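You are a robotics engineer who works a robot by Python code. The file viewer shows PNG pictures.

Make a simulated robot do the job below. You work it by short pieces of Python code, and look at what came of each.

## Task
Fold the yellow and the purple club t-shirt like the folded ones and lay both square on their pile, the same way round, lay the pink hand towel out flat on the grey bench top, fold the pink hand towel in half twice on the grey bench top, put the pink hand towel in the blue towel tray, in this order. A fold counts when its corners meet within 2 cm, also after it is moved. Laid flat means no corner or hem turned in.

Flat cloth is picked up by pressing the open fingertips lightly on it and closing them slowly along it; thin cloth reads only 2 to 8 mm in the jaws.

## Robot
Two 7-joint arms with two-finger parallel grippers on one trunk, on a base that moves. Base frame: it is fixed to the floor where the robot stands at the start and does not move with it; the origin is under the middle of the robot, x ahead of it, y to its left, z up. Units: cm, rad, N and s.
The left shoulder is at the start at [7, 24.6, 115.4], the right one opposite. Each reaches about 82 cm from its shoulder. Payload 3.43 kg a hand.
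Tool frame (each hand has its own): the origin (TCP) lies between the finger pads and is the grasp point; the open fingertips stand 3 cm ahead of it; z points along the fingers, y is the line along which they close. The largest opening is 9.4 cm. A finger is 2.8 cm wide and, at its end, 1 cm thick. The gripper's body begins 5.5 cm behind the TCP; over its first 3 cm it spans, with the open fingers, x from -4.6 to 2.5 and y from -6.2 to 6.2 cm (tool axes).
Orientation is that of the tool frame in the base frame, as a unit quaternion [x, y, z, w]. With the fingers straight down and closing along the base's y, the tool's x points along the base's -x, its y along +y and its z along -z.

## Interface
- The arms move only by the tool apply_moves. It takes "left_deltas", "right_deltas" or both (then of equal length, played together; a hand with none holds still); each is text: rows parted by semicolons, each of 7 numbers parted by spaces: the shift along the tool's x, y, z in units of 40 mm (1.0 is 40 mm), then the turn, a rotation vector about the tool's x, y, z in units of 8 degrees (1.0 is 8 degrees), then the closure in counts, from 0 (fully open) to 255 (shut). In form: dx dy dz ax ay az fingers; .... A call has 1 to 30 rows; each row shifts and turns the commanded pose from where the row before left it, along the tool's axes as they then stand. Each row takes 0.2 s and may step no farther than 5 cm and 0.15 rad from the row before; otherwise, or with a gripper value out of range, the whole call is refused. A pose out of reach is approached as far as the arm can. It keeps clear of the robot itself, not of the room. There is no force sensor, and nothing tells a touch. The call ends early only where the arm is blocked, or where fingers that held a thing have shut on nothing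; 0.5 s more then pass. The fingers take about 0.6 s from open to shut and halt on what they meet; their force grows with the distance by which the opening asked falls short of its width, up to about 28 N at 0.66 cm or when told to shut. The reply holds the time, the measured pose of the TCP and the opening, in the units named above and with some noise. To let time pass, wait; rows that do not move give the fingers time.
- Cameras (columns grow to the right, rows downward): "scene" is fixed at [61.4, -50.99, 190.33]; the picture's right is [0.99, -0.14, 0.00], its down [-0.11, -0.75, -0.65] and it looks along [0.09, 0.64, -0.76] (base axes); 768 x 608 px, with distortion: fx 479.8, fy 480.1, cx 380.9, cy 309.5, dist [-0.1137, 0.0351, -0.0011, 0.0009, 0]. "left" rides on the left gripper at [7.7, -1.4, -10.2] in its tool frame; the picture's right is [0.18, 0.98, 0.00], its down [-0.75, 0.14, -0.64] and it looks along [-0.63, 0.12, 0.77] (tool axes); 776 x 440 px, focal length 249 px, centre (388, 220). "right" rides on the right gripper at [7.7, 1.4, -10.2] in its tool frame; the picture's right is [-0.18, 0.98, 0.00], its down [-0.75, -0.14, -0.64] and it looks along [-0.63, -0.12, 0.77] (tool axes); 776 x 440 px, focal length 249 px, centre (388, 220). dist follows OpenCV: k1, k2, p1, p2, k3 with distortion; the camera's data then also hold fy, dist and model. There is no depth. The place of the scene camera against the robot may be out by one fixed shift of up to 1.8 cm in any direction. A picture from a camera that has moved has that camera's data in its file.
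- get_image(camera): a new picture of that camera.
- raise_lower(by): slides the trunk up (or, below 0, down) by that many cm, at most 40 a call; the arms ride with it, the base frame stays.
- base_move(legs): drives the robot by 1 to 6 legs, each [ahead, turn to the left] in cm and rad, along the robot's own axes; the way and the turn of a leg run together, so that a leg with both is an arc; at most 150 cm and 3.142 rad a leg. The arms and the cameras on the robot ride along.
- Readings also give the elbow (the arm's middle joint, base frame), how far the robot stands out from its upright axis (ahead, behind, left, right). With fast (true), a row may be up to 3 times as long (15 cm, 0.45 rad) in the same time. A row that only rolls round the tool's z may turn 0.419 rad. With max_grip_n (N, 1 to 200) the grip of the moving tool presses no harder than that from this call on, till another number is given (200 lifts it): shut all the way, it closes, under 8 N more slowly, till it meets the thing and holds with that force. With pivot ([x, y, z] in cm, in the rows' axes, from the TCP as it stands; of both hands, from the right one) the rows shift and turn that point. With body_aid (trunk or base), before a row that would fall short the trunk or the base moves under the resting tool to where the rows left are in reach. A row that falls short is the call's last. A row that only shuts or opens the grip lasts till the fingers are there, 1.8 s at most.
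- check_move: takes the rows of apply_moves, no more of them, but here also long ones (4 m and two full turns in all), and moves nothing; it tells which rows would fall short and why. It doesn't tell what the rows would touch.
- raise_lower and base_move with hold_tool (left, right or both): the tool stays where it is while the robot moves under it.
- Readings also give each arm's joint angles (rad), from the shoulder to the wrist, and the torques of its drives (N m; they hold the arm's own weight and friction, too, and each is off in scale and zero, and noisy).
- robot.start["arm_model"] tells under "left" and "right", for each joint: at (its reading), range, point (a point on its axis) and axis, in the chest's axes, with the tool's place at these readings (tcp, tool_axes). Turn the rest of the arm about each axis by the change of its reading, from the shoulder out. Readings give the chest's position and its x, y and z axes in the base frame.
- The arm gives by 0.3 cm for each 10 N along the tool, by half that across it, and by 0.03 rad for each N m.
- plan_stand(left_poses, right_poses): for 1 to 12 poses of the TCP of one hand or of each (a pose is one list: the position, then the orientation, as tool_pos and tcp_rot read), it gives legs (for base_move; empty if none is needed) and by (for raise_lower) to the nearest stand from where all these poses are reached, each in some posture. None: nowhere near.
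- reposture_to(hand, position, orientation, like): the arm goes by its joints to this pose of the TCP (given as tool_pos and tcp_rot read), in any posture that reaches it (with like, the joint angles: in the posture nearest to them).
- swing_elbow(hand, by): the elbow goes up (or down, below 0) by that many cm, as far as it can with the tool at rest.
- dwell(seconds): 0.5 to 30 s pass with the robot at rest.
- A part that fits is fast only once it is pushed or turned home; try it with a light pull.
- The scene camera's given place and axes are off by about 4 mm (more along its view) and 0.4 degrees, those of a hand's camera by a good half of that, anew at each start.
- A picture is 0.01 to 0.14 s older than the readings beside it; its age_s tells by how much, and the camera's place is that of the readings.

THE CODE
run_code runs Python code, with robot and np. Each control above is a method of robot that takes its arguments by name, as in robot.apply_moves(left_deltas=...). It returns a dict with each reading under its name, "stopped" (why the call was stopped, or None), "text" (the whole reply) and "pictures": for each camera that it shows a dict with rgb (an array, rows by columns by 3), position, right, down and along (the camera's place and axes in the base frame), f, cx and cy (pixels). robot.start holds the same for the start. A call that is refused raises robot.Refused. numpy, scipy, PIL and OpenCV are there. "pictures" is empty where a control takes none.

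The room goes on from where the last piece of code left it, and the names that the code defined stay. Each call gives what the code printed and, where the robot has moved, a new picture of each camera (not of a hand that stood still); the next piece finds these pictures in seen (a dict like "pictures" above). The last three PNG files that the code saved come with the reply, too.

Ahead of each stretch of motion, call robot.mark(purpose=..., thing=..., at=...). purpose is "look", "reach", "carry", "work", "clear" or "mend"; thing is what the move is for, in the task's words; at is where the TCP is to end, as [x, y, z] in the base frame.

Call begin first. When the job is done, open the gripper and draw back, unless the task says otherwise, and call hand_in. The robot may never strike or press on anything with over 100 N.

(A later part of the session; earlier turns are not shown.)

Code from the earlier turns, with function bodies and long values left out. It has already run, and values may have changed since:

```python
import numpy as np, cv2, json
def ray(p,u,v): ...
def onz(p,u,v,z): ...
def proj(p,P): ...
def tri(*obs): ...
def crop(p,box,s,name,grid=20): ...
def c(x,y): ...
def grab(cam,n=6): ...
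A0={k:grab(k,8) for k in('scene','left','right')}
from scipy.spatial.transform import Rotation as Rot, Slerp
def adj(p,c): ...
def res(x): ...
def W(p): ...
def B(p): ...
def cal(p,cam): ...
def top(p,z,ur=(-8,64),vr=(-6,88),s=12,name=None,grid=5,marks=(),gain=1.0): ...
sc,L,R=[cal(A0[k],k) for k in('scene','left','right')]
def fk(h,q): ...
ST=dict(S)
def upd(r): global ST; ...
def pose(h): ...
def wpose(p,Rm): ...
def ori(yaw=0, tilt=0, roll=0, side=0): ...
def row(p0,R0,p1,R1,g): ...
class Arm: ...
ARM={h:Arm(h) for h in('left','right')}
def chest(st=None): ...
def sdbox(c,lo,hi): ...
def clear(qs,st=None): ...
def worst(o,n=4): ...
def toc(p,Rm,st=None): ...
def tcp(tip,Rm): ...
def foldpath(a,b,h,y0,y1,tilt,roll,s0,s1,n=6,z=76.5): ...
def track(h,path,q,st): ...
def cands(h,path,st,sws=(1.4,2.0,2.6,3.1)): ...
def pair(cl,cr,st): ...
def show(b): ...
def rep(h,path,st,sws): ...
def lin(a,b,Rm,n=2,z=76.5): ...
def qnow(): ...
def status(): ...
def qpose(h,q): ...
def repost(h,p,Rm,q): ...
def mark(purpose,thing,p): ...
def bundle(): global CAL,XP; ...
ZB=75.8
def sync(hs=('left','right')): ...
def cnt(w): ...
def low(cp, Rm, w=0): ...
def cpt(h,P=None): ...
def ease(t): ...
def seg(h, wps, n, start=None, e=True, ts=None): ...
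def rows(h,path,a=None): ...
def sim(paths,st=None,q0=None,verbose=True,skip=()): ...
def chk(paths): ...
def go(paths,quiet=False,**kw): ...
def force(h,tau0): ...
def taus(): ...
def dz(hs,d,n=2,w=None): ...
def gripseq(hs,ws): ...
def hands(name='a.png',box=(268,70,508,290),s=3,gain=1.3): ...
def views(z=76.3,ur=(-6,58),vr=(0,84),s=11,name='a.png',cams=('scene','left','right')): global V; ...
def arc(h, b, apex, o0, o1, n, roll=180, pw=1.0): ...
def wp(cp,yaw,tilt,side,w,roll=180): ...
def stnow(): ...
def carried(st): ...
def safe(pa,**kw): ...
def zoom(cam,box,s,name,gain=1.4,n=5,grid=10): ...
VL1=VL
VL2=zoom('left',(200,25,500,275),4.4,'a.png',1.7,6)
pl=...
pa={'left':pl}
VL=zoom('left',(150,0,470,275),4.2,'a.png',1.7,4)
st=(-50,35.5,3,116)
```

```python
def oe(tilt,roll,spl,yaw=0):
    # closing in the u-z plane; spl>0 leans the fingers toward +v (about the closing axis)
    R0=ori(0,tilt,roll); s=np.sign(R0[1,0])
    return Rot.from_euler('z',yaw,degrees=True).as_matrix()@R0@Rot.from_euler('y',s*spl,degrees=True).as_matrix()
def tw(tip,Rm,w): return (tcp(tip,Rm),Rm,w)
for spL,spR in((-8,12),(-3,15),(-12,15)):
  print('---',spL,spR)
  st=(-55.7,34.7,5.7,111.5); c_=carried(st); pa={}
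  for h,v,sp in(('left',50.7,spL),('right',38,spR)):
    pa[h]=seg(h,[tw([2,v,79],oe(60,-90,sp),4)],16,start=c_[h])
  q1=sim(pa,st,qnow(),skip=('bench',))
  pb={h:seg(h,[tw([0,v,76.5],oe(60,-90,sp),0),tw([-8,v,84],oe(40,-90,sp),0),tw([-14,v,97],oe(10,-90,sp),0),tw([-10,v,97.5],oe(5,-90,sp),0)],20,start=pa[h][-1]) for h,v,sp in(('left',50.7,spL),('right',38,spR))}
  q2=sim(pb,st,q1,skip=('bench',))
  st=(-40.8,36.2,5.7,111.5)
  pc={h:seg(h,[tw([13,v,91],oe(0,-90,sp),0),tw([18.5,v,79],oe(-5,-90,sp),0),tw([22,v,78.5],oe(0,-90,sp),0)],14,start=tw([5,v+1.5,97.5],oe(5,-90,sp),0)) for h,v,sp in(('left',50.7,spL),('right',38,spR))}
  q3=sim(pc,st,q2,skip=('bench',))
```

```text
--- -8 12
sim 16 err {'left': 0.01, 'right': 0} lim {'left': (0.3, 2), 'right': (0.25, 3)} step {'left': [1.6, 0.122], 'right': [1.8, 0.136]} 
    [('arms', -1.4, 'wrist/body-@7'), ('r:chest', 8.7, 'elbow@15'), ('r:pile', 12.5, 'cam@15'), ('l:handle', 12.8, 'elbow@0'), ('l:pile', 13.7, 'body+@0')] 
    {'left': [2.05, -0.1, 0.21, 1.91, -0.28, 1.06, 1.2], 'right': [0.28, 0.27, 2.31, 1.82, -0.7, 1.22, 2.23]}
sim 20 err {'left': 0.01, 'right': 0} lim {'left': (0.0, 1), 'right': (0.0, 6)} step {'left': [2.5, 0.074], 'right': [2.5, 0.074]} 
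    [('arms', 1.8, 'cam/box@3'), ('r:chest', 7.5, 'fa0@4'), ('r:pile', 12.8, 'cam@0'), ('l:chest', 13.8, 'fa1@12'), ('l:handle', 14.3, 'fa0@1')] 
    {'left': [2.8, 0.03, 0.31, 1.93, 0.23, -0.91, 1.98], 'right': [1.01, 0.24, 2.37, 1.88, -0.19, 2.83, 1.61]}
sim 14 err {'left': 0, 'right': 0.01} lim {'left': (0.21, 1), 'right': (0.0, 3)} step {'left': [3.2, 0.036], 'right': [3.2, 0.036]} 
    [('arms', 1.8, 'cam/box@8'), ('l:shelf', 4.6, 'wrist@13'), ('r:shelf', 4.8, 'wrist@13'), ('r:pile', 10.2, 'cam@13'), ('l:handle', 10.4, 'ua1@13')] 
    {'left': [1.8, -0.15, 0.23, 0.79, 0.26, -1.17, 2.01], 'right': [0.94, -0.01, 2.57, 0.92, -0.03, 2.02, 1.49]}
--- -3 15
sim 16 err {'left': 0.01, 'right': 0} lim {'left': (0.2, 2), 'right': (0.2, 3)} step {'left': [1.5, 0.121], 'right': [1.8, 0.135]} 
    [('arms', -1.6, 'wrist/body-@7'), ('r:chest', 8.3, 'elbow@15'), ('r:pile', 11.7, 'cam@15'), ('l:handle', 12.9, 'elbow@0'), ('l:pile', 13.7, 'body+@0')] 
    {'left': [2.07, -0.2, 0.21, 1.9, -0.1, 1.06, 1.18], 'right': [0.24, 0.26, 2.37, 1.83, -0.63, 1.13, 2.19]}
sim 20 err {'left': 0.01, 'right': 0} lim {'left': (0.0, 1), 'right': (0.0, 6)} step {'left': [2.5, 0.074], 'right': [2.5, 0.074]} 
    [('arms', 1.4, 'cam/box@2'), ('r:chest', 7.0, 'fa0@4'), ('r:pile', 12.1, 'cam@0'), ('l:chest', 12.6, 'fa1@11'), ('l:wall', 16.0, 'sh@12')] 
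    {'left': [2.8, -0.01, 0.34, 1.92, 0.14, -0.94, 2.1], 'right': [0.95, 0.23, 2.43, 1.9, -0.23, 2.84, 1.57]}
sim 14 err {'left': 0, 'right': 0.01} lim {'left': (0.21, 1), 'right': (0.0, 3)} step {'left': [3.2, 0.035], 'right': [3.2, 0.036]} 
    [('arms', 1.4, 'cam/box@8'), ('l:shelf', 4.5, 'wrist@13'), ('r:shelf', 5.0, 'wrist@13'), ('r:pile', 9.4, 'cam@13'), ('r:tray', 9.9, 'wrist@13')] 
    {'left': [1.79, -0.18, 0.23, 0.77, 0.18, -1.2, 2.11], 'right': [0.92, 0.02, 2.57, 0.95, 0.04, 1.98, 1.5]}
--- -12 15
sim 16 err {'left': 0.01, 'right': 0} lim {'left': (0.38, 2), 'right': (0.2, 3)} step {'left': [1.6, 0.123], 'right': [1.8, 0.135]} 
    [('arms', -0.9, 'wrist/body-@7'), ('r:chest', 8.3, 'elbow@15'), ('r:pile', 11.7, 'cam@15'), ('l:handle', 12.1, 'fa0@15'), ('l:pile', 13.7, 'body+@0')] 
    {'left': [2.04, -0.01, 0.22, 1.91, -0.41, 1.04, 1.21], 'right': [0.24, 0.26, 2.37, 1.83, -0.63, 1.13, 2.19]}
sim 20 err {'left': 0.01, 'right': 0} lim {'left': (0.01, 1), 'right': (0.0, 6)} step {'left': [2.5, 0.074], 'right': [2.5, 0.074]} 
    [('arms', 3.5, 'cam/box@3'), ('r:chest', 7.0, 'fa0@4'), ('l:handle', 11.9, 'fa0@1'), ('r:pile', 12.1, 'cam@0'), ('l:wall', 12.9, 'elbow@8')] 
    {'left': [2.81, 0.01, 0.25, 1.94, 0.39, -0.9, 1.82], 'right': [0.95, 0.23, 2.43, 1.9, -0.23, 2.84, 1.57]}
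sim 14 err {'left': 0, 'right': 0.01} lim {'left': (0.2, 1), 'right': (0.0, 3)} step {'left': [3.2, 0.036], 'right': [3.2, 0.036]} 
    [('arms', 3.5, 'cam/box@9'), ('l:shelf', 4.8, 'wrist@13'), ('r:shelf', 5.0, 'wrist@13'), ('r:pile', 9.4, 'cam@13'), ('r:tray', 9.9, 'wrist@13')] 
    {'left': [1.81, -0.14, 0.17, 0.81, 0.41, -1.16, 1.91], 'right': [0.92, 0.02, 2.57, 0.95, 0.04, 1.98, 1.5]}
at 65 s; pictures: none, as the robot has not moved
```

```python
def trk(h,q,segs):
    Q=[];E=0;Wd={}
    for st,path in segs:
        for p,Rm,w in path:
            q,e=ARM[h].ik(*toc(p,Rm,st),q,None,25); Q.append(q); E=max(E,e)
            for k,v in clear({h:q},st).items():
                if 'bench' not in k and (k not in Wd or v[0]<Wd[k][0]): Wd[k]=v
    Q=np.array(Q); m=np.minimum(Q-ARM[h].lo,ARM[h].hi-Q).min(0)
    return 'err %.1f lim j%d %.2f |j6|min %.2f'%(E,m.argmin()+1,m.min(),np.abs(Q[:,5]).min()),worst(Wd,2),Q[-1].round(1).tolist()
for zt in(111.5,116):
  s1=(-55.7,34.7,5.7,zt); s2=(-40.8,36.2,5.7,zt); print('trunk',zt)
  for h,v,sp,ro,sws in(('left',50.7,-8,90,(2.1,2.4,2.7)),('left',50.7,-12,-90,(2.1,2.4)),('right',38,12,-90,(1.3,1.7,2.1))):
    a=tw([2,v,79],oe(60,ro,sp),4)
    pb=seg(h,[tw([0,v,76.5],oe(60,ro,sp),0),tw([-8,v,84],oe(40,ro,sp),0),tw([-14,v,97],oe(10,ro,sp),0),tw([-10,v,97.5],oe(5,ro,sp),0)],14,start=a)
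    pc=seg(h,[tw([13,v,91],oe(0,ro,sp),0),tw([18.5,v,79],oe(-5,ro,sp),0),tw([22,v,78.5],oe(0,ro,sp),0)],8,start=tw([5,v+1.5,97.5],oe(5,ro,sp),0))
    for sw in sws:
        for q in ARM[h].sols(*toc(a[0],a[1],s1),sw): print(h,ro,sw,q.round(1).tolist(),*trk(h,q,[(s1,pb),(s2,pc)]))
```

```text
trunk 111.5
left 90 2.1 [1.6, 0.6, 0.8, 1.9, -0.3, 1.0, -2.9] err 0.0 lim j1 0.00 |j6|min 0.33 [('l:wall', -3.1, 'elbow'), ('l:handle', -2.8, 'elbow')] [1.8, -0.1, 0.2, 0.8, 0.3, -1.2, -1.1]
left 90 2.4 [1.8, 0.4, 0.6, 1.9, -0.3, 1.1, -2.6] err 33.9 lim j1 0.00 |j6|min 0.03 [('l:wall', -2.3, 'elbow'), ('l:handle', 1.8, 'elbow')] [2.7, 0.4, 0.3, 1.7, 1.2, 0.3, -3.0]
left 90 2.7 [2.0, 0.2, 0.4, 1.9, -0.3, 1.1, -2.3] err 0.0 lim j1 0.00 |j6|min 0.10 [('l:shelf', 4.6, 'wrist'), ('l:wall', 7.8, 'elbow')] [1.8, -0.1, 0.2, 0.8, 0.3, -1.2, -1.1]
left 90 2.7 [2.0, 0.2, 0.4, 1.9, -2.9, -1.1, 1.4] err 4.7 lim j1 0.00 |j6|min 0.06 [('l:shelf', 4.6, 'wrist'), ('l:handle', 10.9, 'fa0')] [1.8, -0.4, -0.3, 0.8, -2.9, 1.2, 1.1]
left -90 2.1 [1.6, 0.7, 0.8, 1.9, -0.4, 0.9, 0.4] err 0.0 lim j4 0.19 |j6|min 0.75 [('l:wall', -4.4, 'elbow'), ('l:handle', -2.3, 'elbow')] [1.7, 0.1, 0.9, 0.8, 2.0, 1.3, -1.6]
left -90 2.4 [1.8, 0.5, 0.6, 1.9, -0.4, 1.0, 0.7] err 0.0 lim j1 0.00 |j6|min 0.17 [('l:wall', 1.1, 'elbow'), ('l:handle', 1.6, 'elbow')] [1.8, -0.2, 0.1, 0.8, 0.4, -1.2, 1.9]
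right -90 1.3 [0.8, 0.5, 1.7, 1.8, -0.5, 1.4, 2.7] err 0.0 lim j7 0.24 |j6|min 1.37 [('r:shelf', 4.8, 'wrist'), ('r:pile', 10.2, 'cam')] [1.1, 0.2, 2.1, 0.9, 0.5, 1.8, 1.7]
right -90 1.7 [1.2, 0.5, 1.3, 1.8, -2.7, -1.4, 0.7] err 0.0 lim j5 0.09 |j6|min 1.41 [('r:shelf', 4.8, 'wrist'), ('r:pile', 10.2, 'cam')] [1.2, 0.2, 1.8, 0.9, -1.3, -1.6, -0.3]
right -90 2.1 [1.6, 0.3, 0.9, 1.8, -2.6, -1.4, 1.0] err 0.0 lim j5 0.24 |j6|min 1.37 [('r:shelf', 4.8, 'wrist'), ('r:pile', 10.2, 'cam')] [1.5, 0.2, 1.4, 0.9, -1.0, -1.4, -0.4]
right -90 2.1 [1.6, 0.3, 0.9, 1.8, -0.2, 1.4, -2.9] err 31.3 lim j1 0.00 |j6|min 0.13 [('r:tray', 0.8, 'f-'), ('r:shelf', 2.7, 'f+')] [2.7, 0.1, 0.1, 1.7, 1.8, 0.1, -3.0]
trunk 116
left 90 2.1 [1.5, 0.6, 0.8, 1.8, -0.4, 1.0, -2.8] err 0.0 lim j2 0.00 |j6|min 0.23 [('l:wall', -2.8, 'elbow'), ('l:handle', -1.8, 'elbow')] [1.7, -0.3, -0.2, 0.7, 0.8, -1.2, -1.3]
left 90 2.4 [1.7, 0.4, 0.6, 1.8, -0.4, 1.1, -2.5] err 0.0 lim j2 0.00 |j6|min 0.26 [('l:wall', 1.8, 'elbow'), ('l:handle', 3.0, 'elbow')] [1.7, -0.3, -0.2, 0.7, 0.8, -1.2, -1.3]
left 90 2.7 [1.8, 0.2, 0.4, 1.8, -0.4, 1.1, -2.3] err 0.0 lim j2 0.00 |j6|min 0.09 [('l:shelf', 4.6, 'wrist'), ('l:wall', 8.1, 'elbow')] [1.7, -0.3, -0.2, 0.7, 0.8, -1.2, -1.3]
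left -90 2.1 [1.5, 0.6, 0.8, 1.8, -0.5, 0.9, 0.4] err 0.0 lim j4 0.21 |j6|min 0.71 [('l:wall', -3.8, 'elbow'), ('l:handle', -1.4, 'elbow')] [1.5, 0.1, 0.9, 0.7, 2.0, 1.2, -1.6]
left -90 2.4 [1.7, 0.4, 0.6, 1.8, -0.5, 1.0, 0.7] err 0.0 lim j2 0.00 |j6|min 0.11 [('l:wall', 1.5, 'elbow'), ('l:handle', 2.7, 'fa0')] [1.7, -0.3, -0.2, 0.7, 0.9, -1.2, 1.8]
right -90 1.3 [0.8, 0.5, 1.7, 1.7, -0.6, 1.3, 2.8] err 0.0 lim j7 0.14 |j6|min 1.28 [('r:shelf', 4.8, 'wrist'), ('r:pile', 10.2, 'cam')] [1.1, 0.1, 2.1, 0.8, 0.6, 1.7, 1.7]
right -90 1.7 [1.2, 0.4, 1.3, 1.7, -2.8, -1.3, 0.7] err 0.0 lim j5 0.00 |j6|min 1.35 [('r:shelf', 4.8, 'wrist'), ('r:pile', 10.2, 'cam')] [1.2, 0.2, 1.7, 0.8, -1.3, -1.5, -0.4]
right -90 2.1 [1.5, 0.3, 0.9, 1.7, -2.7, -1.3, 1.0] err 0.0 lim j5 0.15 |j6|min 1.33 [('r:shelf', 4.8, 'wrist'), ('r:pile', 10.2, 'cam')] [1.4, 0.2, 1.4, 0.8, -1.0, -1.3, -0.5]
right -90 2.1 [1.5, 0.3, 0.9, 1.7, -0.3, 1.3, -2.9] err 28.2 lim j1 0.00 |j6|min 0.23 [('r:tray', -2.2, 'f-'), ('r:shelf', -0.3, 'f+')] [2.4, 0.4, 0.4, 1.6, 1.3, 0.5, -3.0]
at 65 s; pictures: none, as the robot has not moved
```

```python
print('behind',[B(onz(cal(A0['scene'],'scene'),*q,z)).round(0) for q in((30,560),) for z in(0,40,80)], B(onz(sc,55,487,0)).round(0))
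mark('reach','yellow club t-shirt',[-1,50.7,81])
upd(robot.base_move(legs=[[-26,0]])); sync(); status()
RLh=oe(60,-90,-12); RRh=oe(60,-90,14)
pa={'left':seg('left',[tw([7,45,82.5],ori(-8,52,225),4),tw([1.0,50.7,78.8],RLh,4)],18)}
q1=sim(pa); safe(pa)
```

```text
behind [array([-121.,   51.,    0.]), array([-97.,  34.,  40.]), array([-74.,  17.,  80.])] [-113.   78.    0.]
t 67.4 stopped None chest [-55.8  34.8 111.5] 5.6
  left tip [ 9.09 33.98 83.16] z [ 0.69 -0.15 -0.71] grip 3.54 q [ 1.85 -0.03  0.82  1.38  0.84  0.72  1.44] sw 2.5 elb [-23.  60. 118.]
  right tip [-21.06  40.81  81.09] z [ 0.26  0.   -0.97] grip 2.95 q [ 1.    0.28  1.7   2.08 -0.05  2.33  0.88] sw 1.31 elb [-22.   8.  96.]
   [('arms', 3.8, 'wrist/cam'), ('l:bench', 11.1, 'body-'), ('r:chest', 12.0, 'wrist'), ('l:handle', 12.8, 'elbow'), ('l:pile', 13.3, 'body+')]
sim 18 err {'left': 0} lim {'left': (0.38, 2)} step {'left': [1.5, 0.111]} 
    [('arms', 2.3, 'wrist/cam@6'), ('l:bench', 7.3, 'body+@13'), ('l:handle', 10.7, 'fa0@17'), ('l:wall', 11.9, 'elbow@12'), ('r:chest', 12.0, 'wrist@0')] 
    {'left': [2.02, 0.05, 0.26, 1.94, -0.42, 1.07, 1.13]}
err {'left': ([-0.2, -0.0, 0.07], 0.004)}
t 71.4 stopped None chest [-56.   34.8 111.5] 5.6
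  left tip [ 0.8  50.7  78.88] z [ 0.85 -0.21 -0.49] grip 3.84 q [ 2.02  0.06  0.26  1.94 -0.42  1.07  1.12] sw 2.9 elb [-24.  63. 122.]
  right tip [-21.25  40.8   81.16] z [ 0.26  0.   -0.97] grip 2.95 q [ 1.    0.28  1.7   2.08 -0.06  2.33  0.88] sw 1.31 elb [-22.   8.  96.]
   [('arms', 4.9, 'wrist/body-'), ('l:bench', 8.0, 'body+'), ('l:handle', 10.6, 'fa0'), ('r:chest', 12.0, 'wrist'), ('l:wall', 12.6, 'elbow')]
at 71 s; pictures: scene, right, left
```

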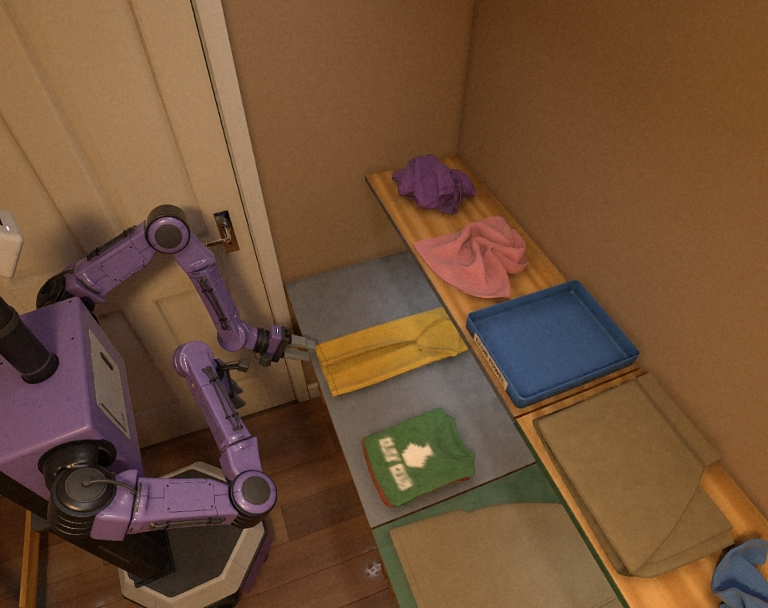

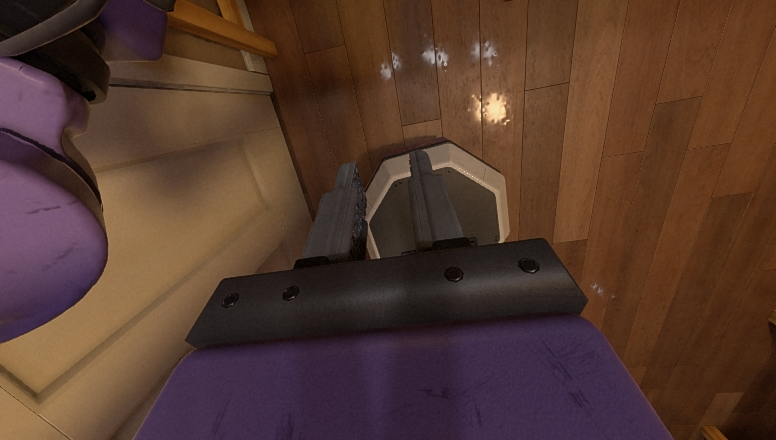

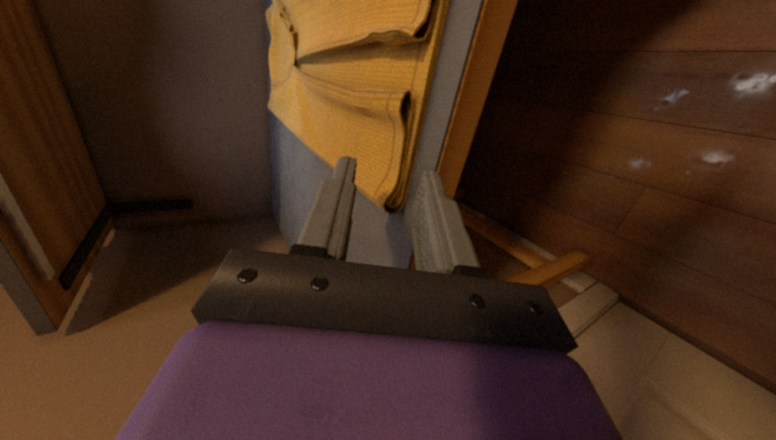

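```python
sync()
tp=tw([0.5,38,79],RRh,3)
ss=ARM['right'].sols(*toc(tp[0],tp[1]),1.25); print([q.round(2) for q in ss])
def jpath(h,q,n=10):
    qs=qnow(); q0=qs[h].copy(); Wd={}
    for t in np.linspace(0,1,n+1):
        qs[h]=q0*(1-t)+q*t
        for k,v in clear(qs).items():
            if (k[0]==h[0] or k=='arms') and (k not in Wd or v[0]<Wd[k][0]): Wd[k]=(v[0],v[1]+'@%.1f'%t)
    print('jpath',worst(Wd,4),[ (lambda p,Rm:(p+3*Rm[:,2]).round(0).tolist())(*qpose(h,q0*(1-t)+q*t)) for t in(.25,.5,.75)])
    return min(v[0] for v in Wd.values())
qr=[q for q in ss if q[5]>0][0]
if jpath('right',qr)>1.5:
    mark('reach','yellow club t-shirt',tp[0])
    repost('right',tp[0],tp[1],qr); sync(); status()
    VL=zoom('left',(250,0,520,240),4.5,'a.png',1.5,3); VR=zoom('right',(250,0,520,240),4.5,'b.png',1.5,3)
```

```text
[array([ 0.78,  0.54,  1.75,  1.86, -0.55,  1.34,  2.71])]
jpath [('arms', -0.3, 'cam/body-@0.5'), ('r:bench', 8.7, 'body+@1.0'), ('r:chest', 12.0, 'wrist@0.0'), ('r:pile', 13.3, 'cam@1.0')] [[-14.0, 41.0, 80.0], [-8.0, 41.0, 79.0], [-3.0, 39.0, 79.0]]
at 71 s; pictures: none, as the robot has not moved
```

```python
pa={'right':seg('right',[tw([-11,36,80],ori(6,35,232),3),tp],18)}
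q1=sim(pa); print(ARM['right'].swivel(ARM['right'].fk(q1['right'])[2]))
mark('reach','yellow club t-shirt',tp[0])
safe(pa)
VL=zoom('left',(250,0,520,240),4.5,'a.png',1.5,3); VR=zoom('right',(250,0,520,240),4.5,'b.png',1.5,3)
```

```text
sim 18 err {'right': 0.01} lim {'right': (0.34, 4)} step {'right': [1.5, 0.128]} 
    [('arms', 3.2, 'cam/box@17'), ('l:bench', 8.0, 'body+@0'), ('r:bench', 8.7, 'body+@17'), ('l:handle', 10.6, 'fa0@0'), ('r:chest', 11.3, 'fa0@17')] 
    {'right': [0.35, 0.37, 2.21, 1.86, -0.65, 1.23, 2.34]}
0.7520207552934328
err {'right': ([-0.05, 0.01, -0.07], 0.005)}
t 75.4 stopped None chest [-56.   34.8 111.5] 5.6
  left tip [ 0.81 50.68 78.9 ] z [ 0.85 -0.21 -0.49] grip 3.84 q [ 2.02  0.06  0.26  1.94 -0.42  1.07  1.12] sw 2.9 elb [-24.  63. 122.]
  right tip [ 0.44 38.01 78.92] z [ 0.84  0.24 -0.49] grip 2.95 q [ 0.36  0.38  2.2   1.87 -0.65  1.23  2.34] sw 0.76 elb [-34.   4.  86.]
   [('arms', 3.2, 'cam/box'), ('l:bench', 8.1, 'body+'), ('r:bench', 8.8, 'body+'), ('l:handle', 10.6, 'fa0'), ('r:chest', 11.4, 'fa0')]
at 75 s; pictures: scene, right, a.png, b.png
```

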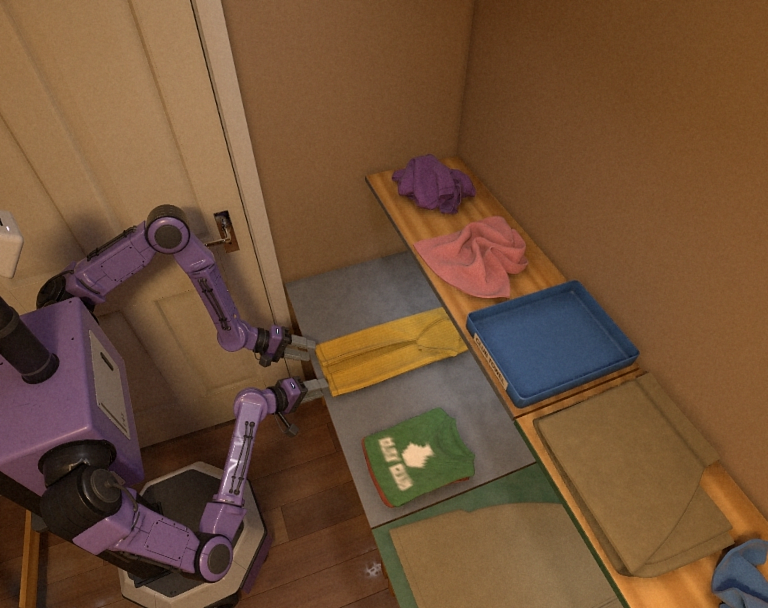

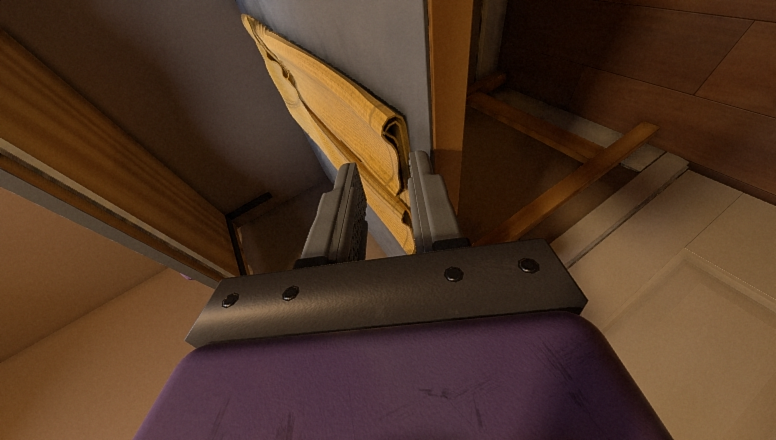

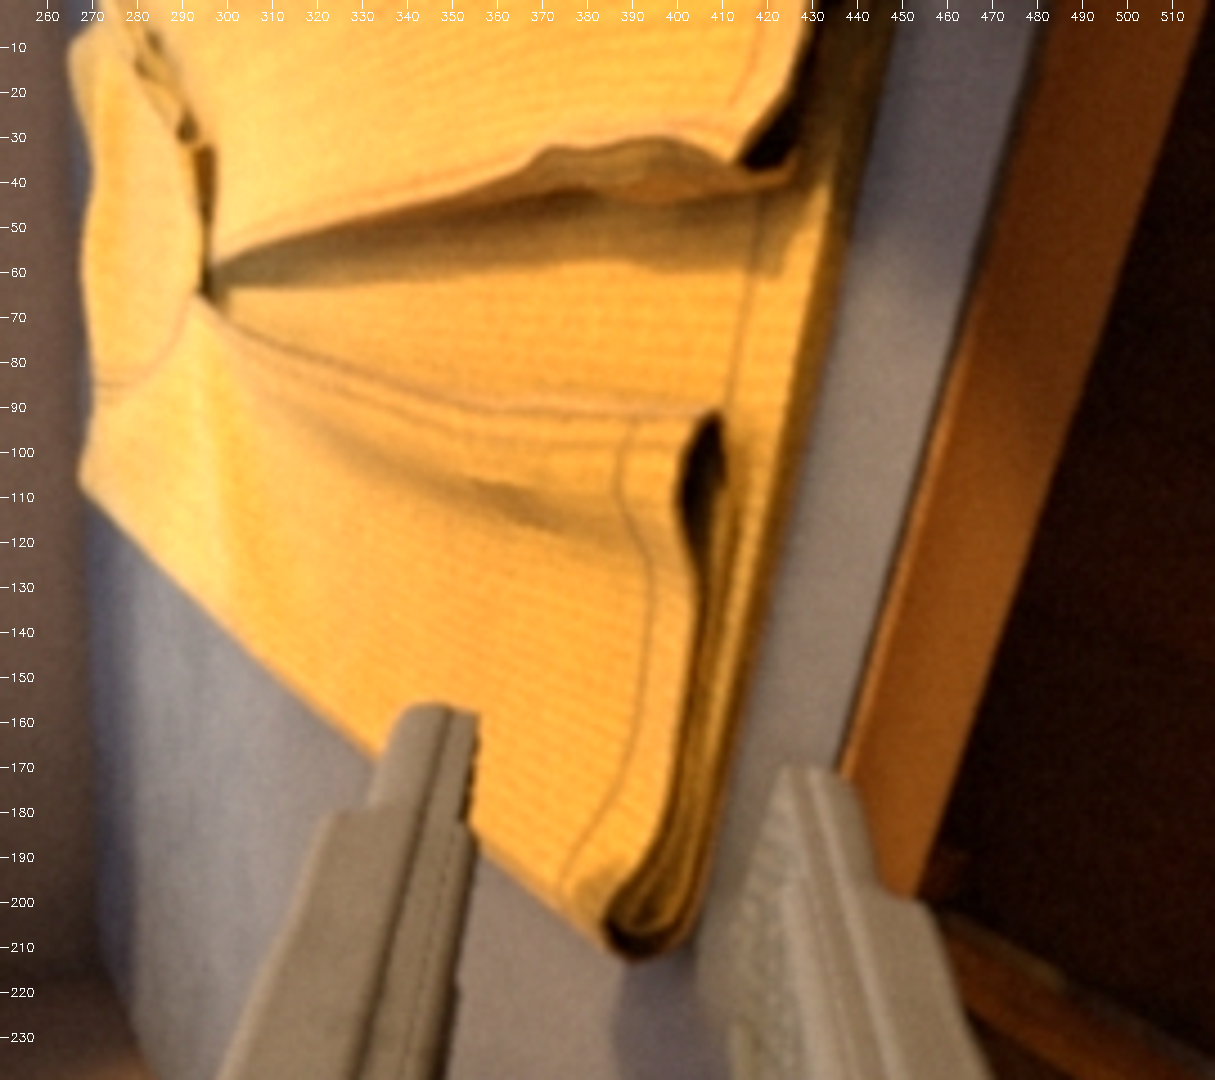

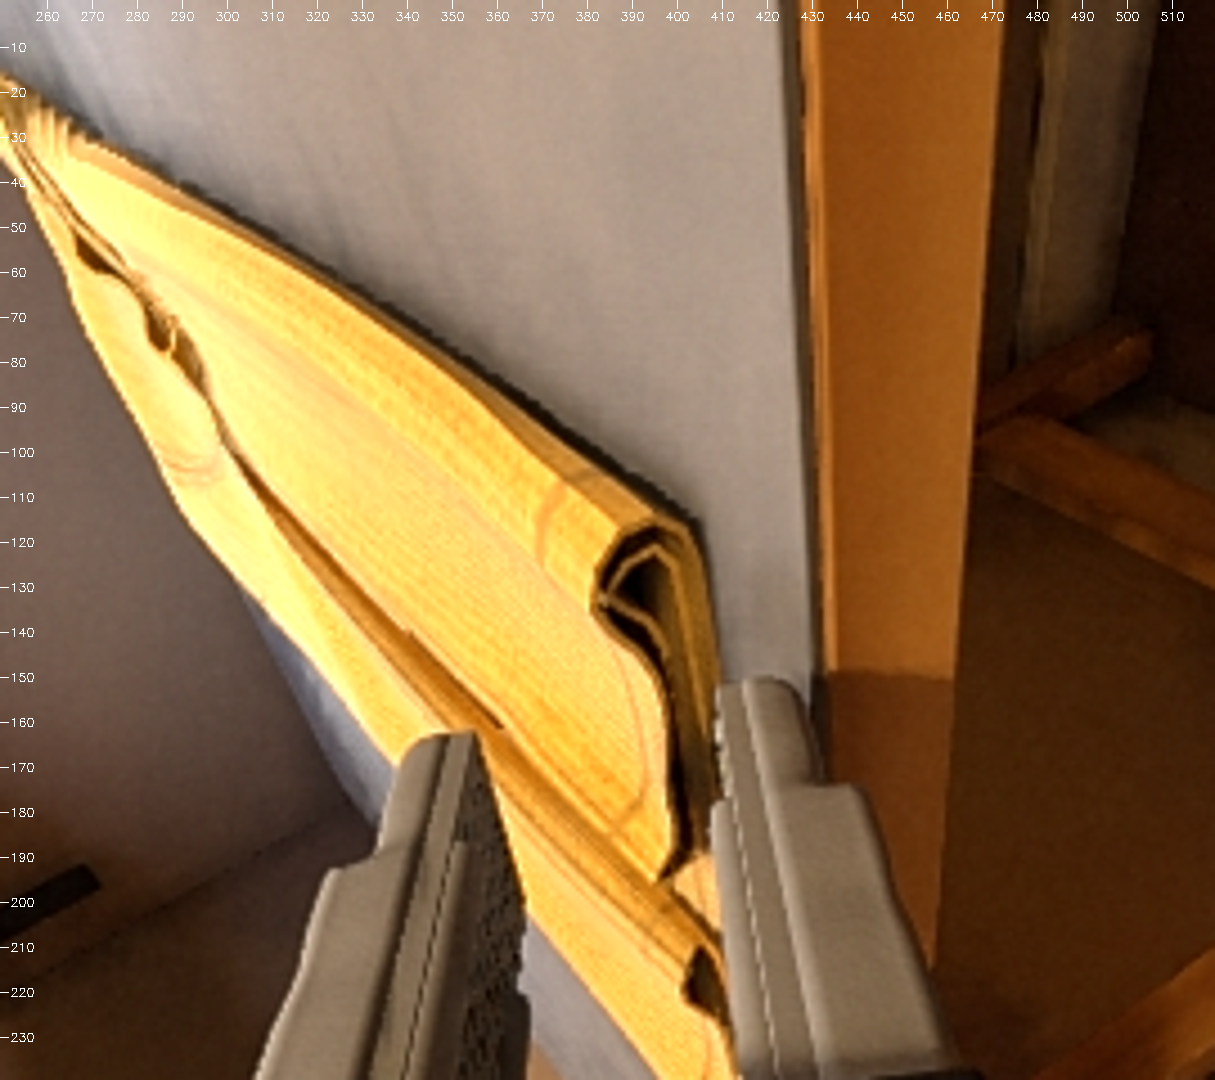

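```python
def upper(U,Rm,w):
    n=Rm[:,1]*np.sign(Rm[2,1]); return (np.asarray(U,float)-n*w/2-3*Rm[:,2],Rm,w)
def upt(h):
    p,Rm=pose(h); n=Rm[:,1]*np.sign(Rm[2,1]); return p+3*Rm[:,2]+n*ST[h+'_grip_width']/2
HV={'left':(50.6,RLh),'right':(38.4,RRh)}
pa={h:seg(h,[upper([2.2,v,79.6],Rm,9.4),upper([4.1,v,78.4],Rm,9.4),upper([4.2,v,76.4],Rm,9.4)],10,ts=[0,.45,.72,1]) for h,(v,Rm) in HV.items()}
for h in pa: print([ (lambda p,Rm,w:(p+3*Rm[:,2]-Rm[:,1]*np.sign(Rm[2,1])*w/2)[[0,2]].round(1).tolist())(*x) for x in pa[h]])
q1=sim(pa,skip=('bench',))
# test of the later lift
pb={h:pa[h]+seg(h,[tw([0,v,76.5],Rm,0),tw([-8,v,84],oe(40,-90,sp),0),tw([-13,v,97],oe(10,-90,sp),0),tw([-9,v,97.5],oe(5,-90,sp),0)],20,start=pa[h][-1]) for (h,(v,Rm)),sp in zip(HV.items(),(-12,14))}
sim(pb,skip=('bench',)); chk(pb)
```

```text
[[-0.6, 76.4], [-1.2, 75.2], [-1.8, 73.8], [-2.2, 72.4], [-2.3, 71.2], [-1.1, 70.7], [-0.6, 70.1], [-0.5, 69.3], [-0.5, 68.7], [-0.5, 68.3]]
[[-0.6, 76.9], [-1.2, 75.6], [-1.7, 74.1], [-2.2, 72.4], [-2.3, 71.2], [-1.1, 70.7], [-0.6, 70.1], [-0.5, 69.3], [-0.5, 68.7], [-0.5, 68.3]]
sim 10 err {'left': 0.01, 'right': 0.01} lim {'left': (0.43, 2), 'right': (0.37, 3)} step {'left': [1.3, 0.001], 'right': [1.3, 0]} 
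    [('arms', 2.7, 'cam/box@7'), ('l:handle', 8.8, 'elbow@9'), ('r:chest', 10.1, 'elbow@9'), ('r:pile', 11.8, 'cam@9'), ('l:wall', 12.7, 'elbow@0')] 
    {'left': [1.8, 0.03, 0.24, 1.73, -0.47, 1.09, 1.13], 'right': [0.33, 0.32, 2.19, 1.64, -0.7, 1.02, 2.5]}
sim 30 err {'left': 0.01, 'right': 0.01} lim {'left': (0.03, 1), 'right': (0.17, 6)} step {'left': [2.5, 0.076], 'right': [2.5, 0.076]} 
    [('arms', 2.7, 'cam/box@7'), ('l:handle', 8.8, 'elbow@9'), ('r:chest', 10.1, 'elbow@9'), ('l:wall', 11.4, 'elbow@17'), ('r:pile', 11.8, 'cam@9')] 
    {'left': [2.79, -0.06, 0.21, 1.89, 0.5, -0.93, 1.76], 'right': [1.03, 0.25, 2.37, 1.84, -0.03, 2.67, 1.72]}
check: every row is in reach
at 75 s; pictures: scene
```

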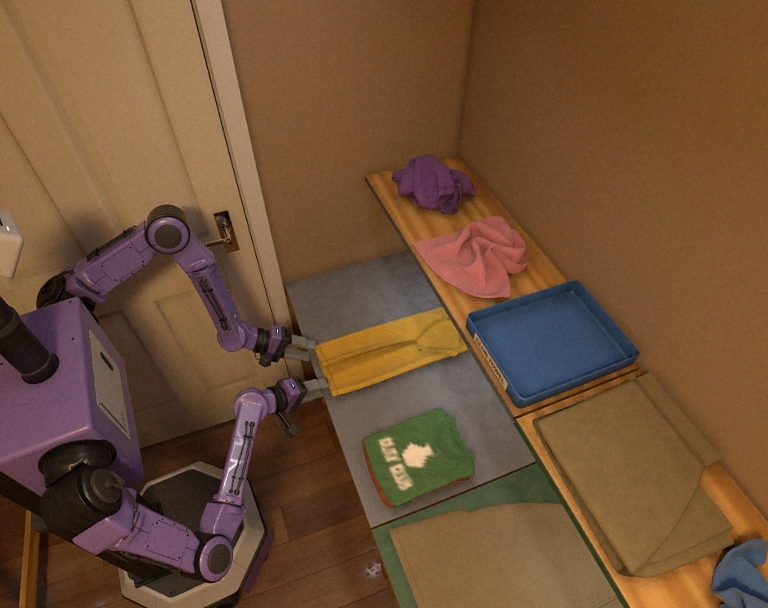

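```python
mark('reach','yellow club t-shirt',pa['right'][-1][0])
T0=taus(); go(pa); print({h:(force(h,T0[h]),upt(h).round(2)) for h in ARM})
hands(box=(200,40,560,260),s=2)
```

```text
err {'left': ([0.02, -0.03, 0.08], 0.006), 'right': ([-0.01, 0.0, 0.07], 0.001)}
t 78.1 stopped None chest [-56.   34.7 111.5] 5.6
  left tip [ 1.88 50.57 72.43] z [ 0.85 -0.21 -0.48] grip 9.39 q [ 1.8   0.02  0.24  1.73 -0.47  1.1   1.14] sw 2.91 elb [-23.  63. 115.]
  right tip [ 1.84 38.4  72.41] z [ 0.84  0.24 -0.48] grip 9.39 q [ 0.34  0.32  2.18  1.65 -0.7   1.02  2.51] sw 0.75 elb [-35.   5.  85.]
   [('arms', 2.7, 'cam/box'), ('l:bench', 4.0, 'body-'), ('r:bench', 4.4, 'body-'), ('l:handle', 9.0, 'elbow'), ('r:chest', 10.3, 'elbow')]
{'left': (array([ 2.2, -0.1, -0.3]), array([ 4.2 , 50.57, 76.51])), 'right': (array([ 1.5, -0.2,  2.3]), array([ 4.19, 38.4 , 76.47]))}
at 78 s; pictures: scene, right, left, a.png
```

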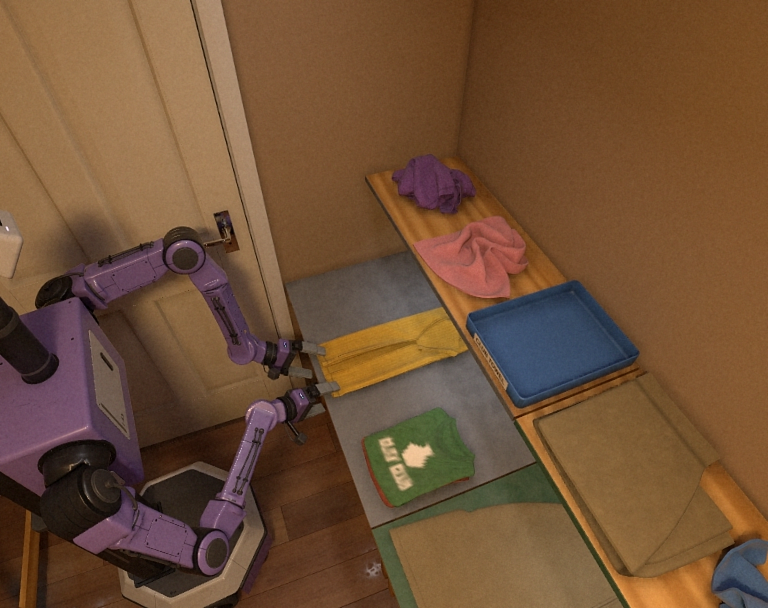

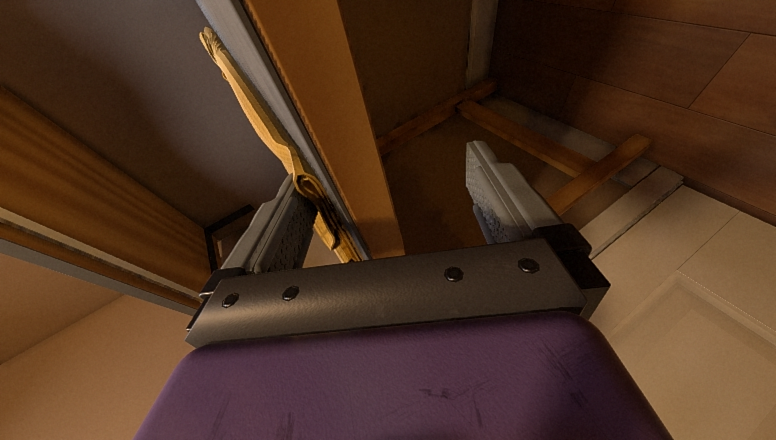

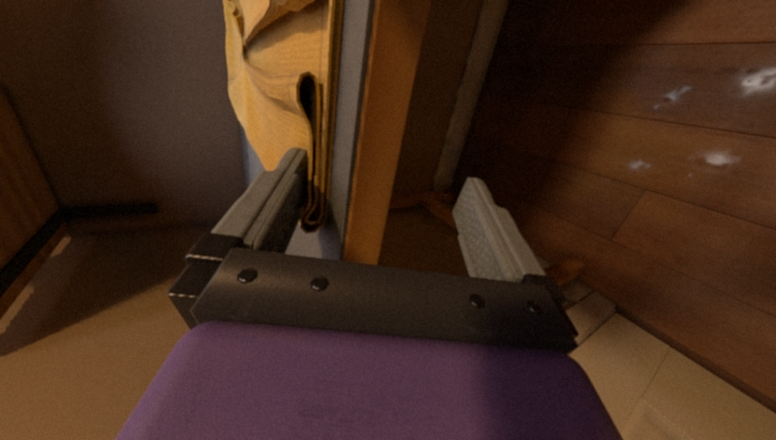

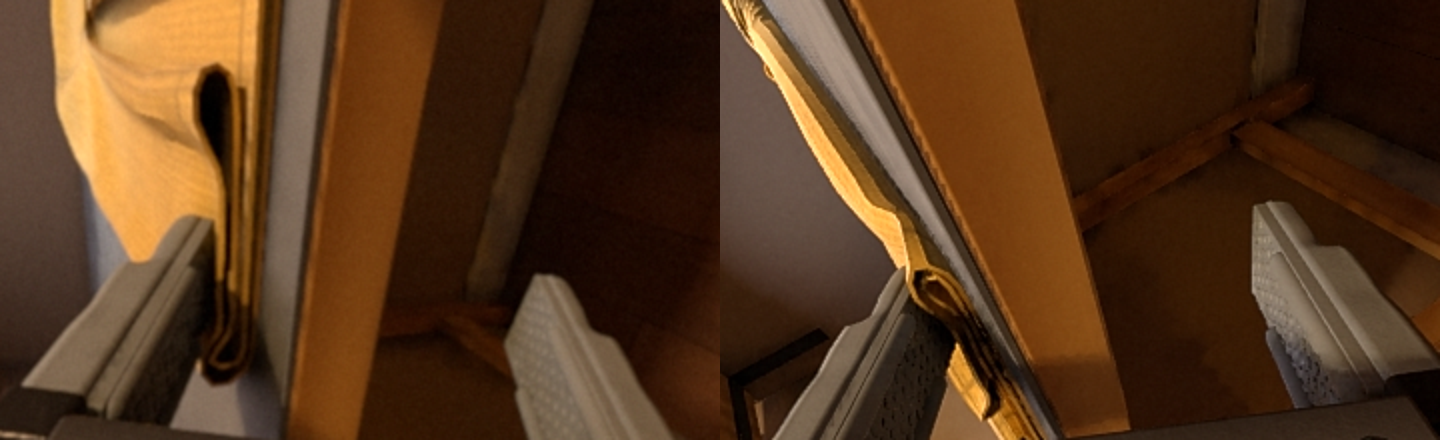

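```python
pa={h:seg(h,[upper([4.0,v,76.2],Rm,9.4),upper([0.7,v,76.2],Rm,8.0)],7,ts=[0,.2,1],e=False) for h,(v,Rm) in HV.items()}
mark('work','yellow club t-shirt',pa['right'][-1][0])
go(pa,quiet=True); print({h:(force(h,T0[h]),upt(h).round(2)) for h in ARM})
hands(box=(200,40,560,260),s=2)
VS=zoom('scene',(290,290,480,410),6,'b.png',n=3)
```

```text
{'left': (array([ 5. , -0.6,  0.5]), array([ 0.78, 50.58, 76.48])), 'right': (array([8.2, 4.3, 1.1]), array([ 0.76, 38.42, 76.44]))}
at 80 s; pictures: scene, right, left, a.png, b.png
```

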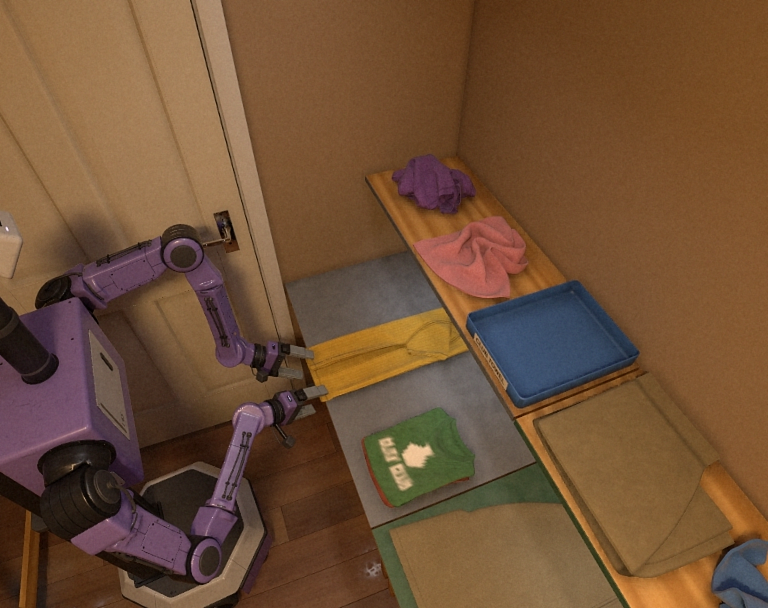

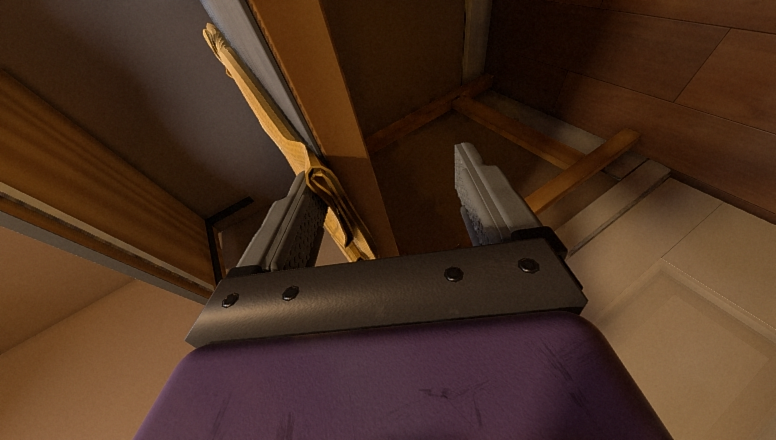

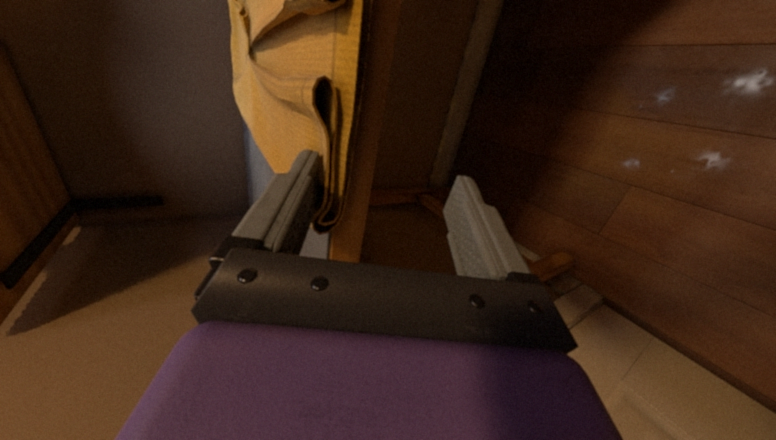

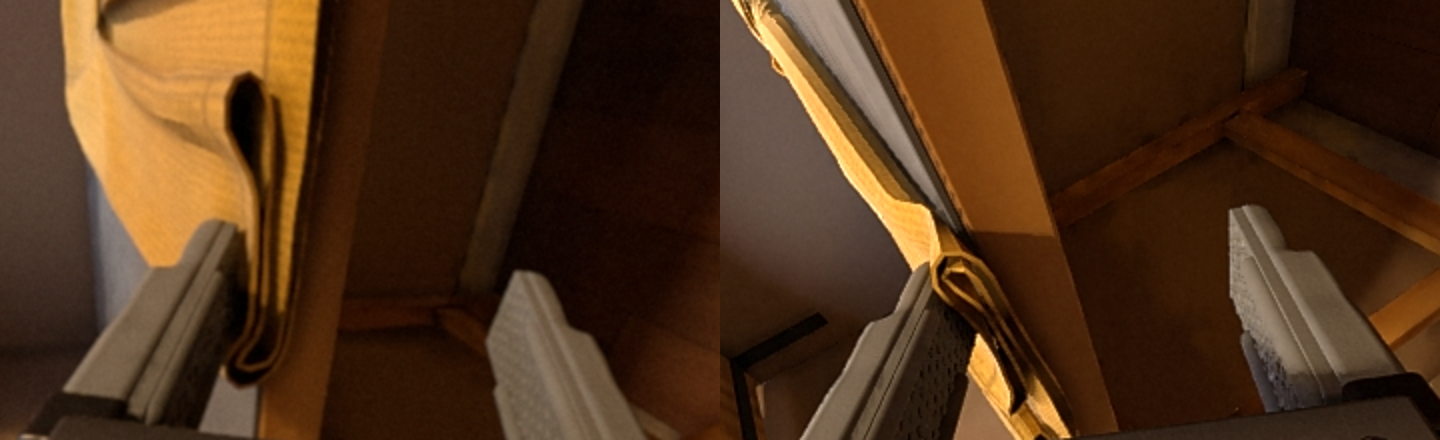

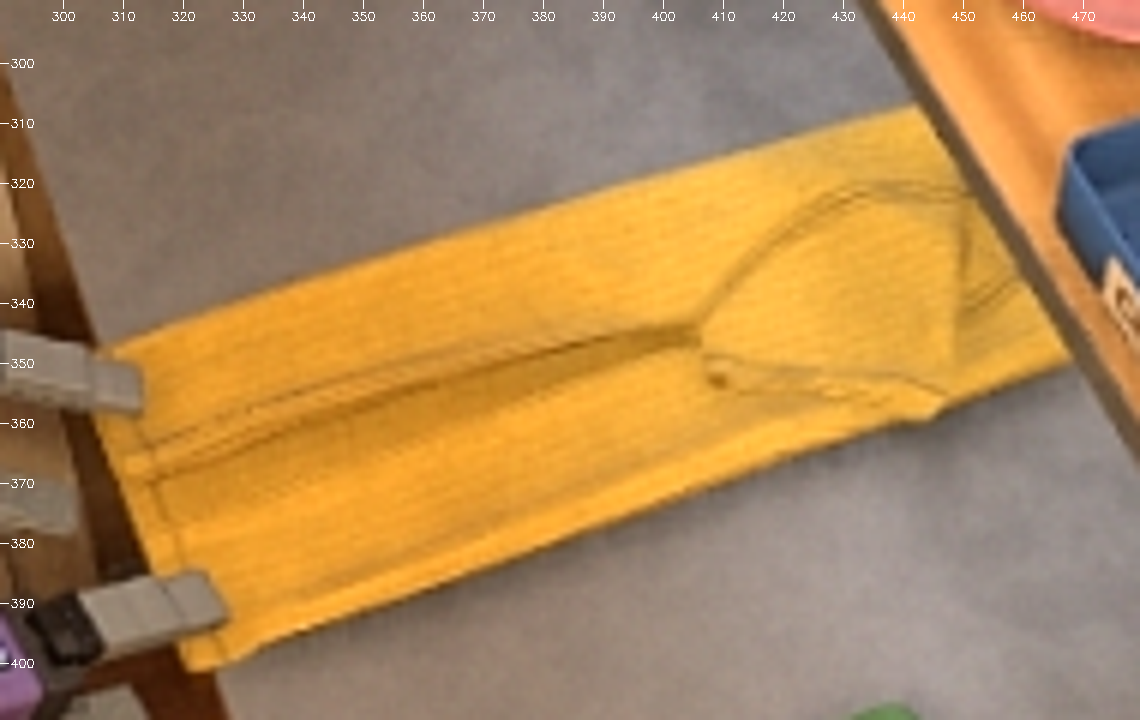

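```python
pa={h:seg(h,[upper([0.2,v,76.3],Rm,3.5),upper([0.0,v,76.4],Rm,0.6)],9,ts=[0,.55,1],e=False) for h,(v,Rm) in HV.items()}
for h in pa: pa[h]+=[(pa[h][-1][0]+np.array([-.1*i,0,.05*i]),pa[h][-1][1],0) for i in(1,2,3)]
go(pa); hands(box=(200,40,560,260),s=2)
```

```text
err {'left': ([0.02, -0.03, 0.06], 0.003), 'right': ([-0.0, 0.03, 0.05], 0.001)}
t 82.6 stopped None chest [-56.   34.7 111.5] 5.6
  left tip [-0.43 50.58 76.35] z [ 0.85 -0.21 -0.49] grip 0.56 q [ 1.94  0.04  0.25  1.92 -0.45  1.14  1.1 ] sw 2.9 elb [-24.  63. 119.]
  right tip [-0.45 38.43 76.35] z [ 0.84  0.24 -0.48] grip 0.55 q [ 0.31  0.36  2.18  1.82 -0.71  1.18  2.4 ] sw 0.74 elb [-36.   4.  85.]
   [('arms', 2.7, 'cam/box'), ('l:bench', 8.3, 'body+'), ('r:bench', 8.6, 'body+'), ('r:chest', 10.1, 'fa0'), ('l:handle', 10.4, 'fa0')]
at 83 s; pictures: scene, right, left, a.png
```

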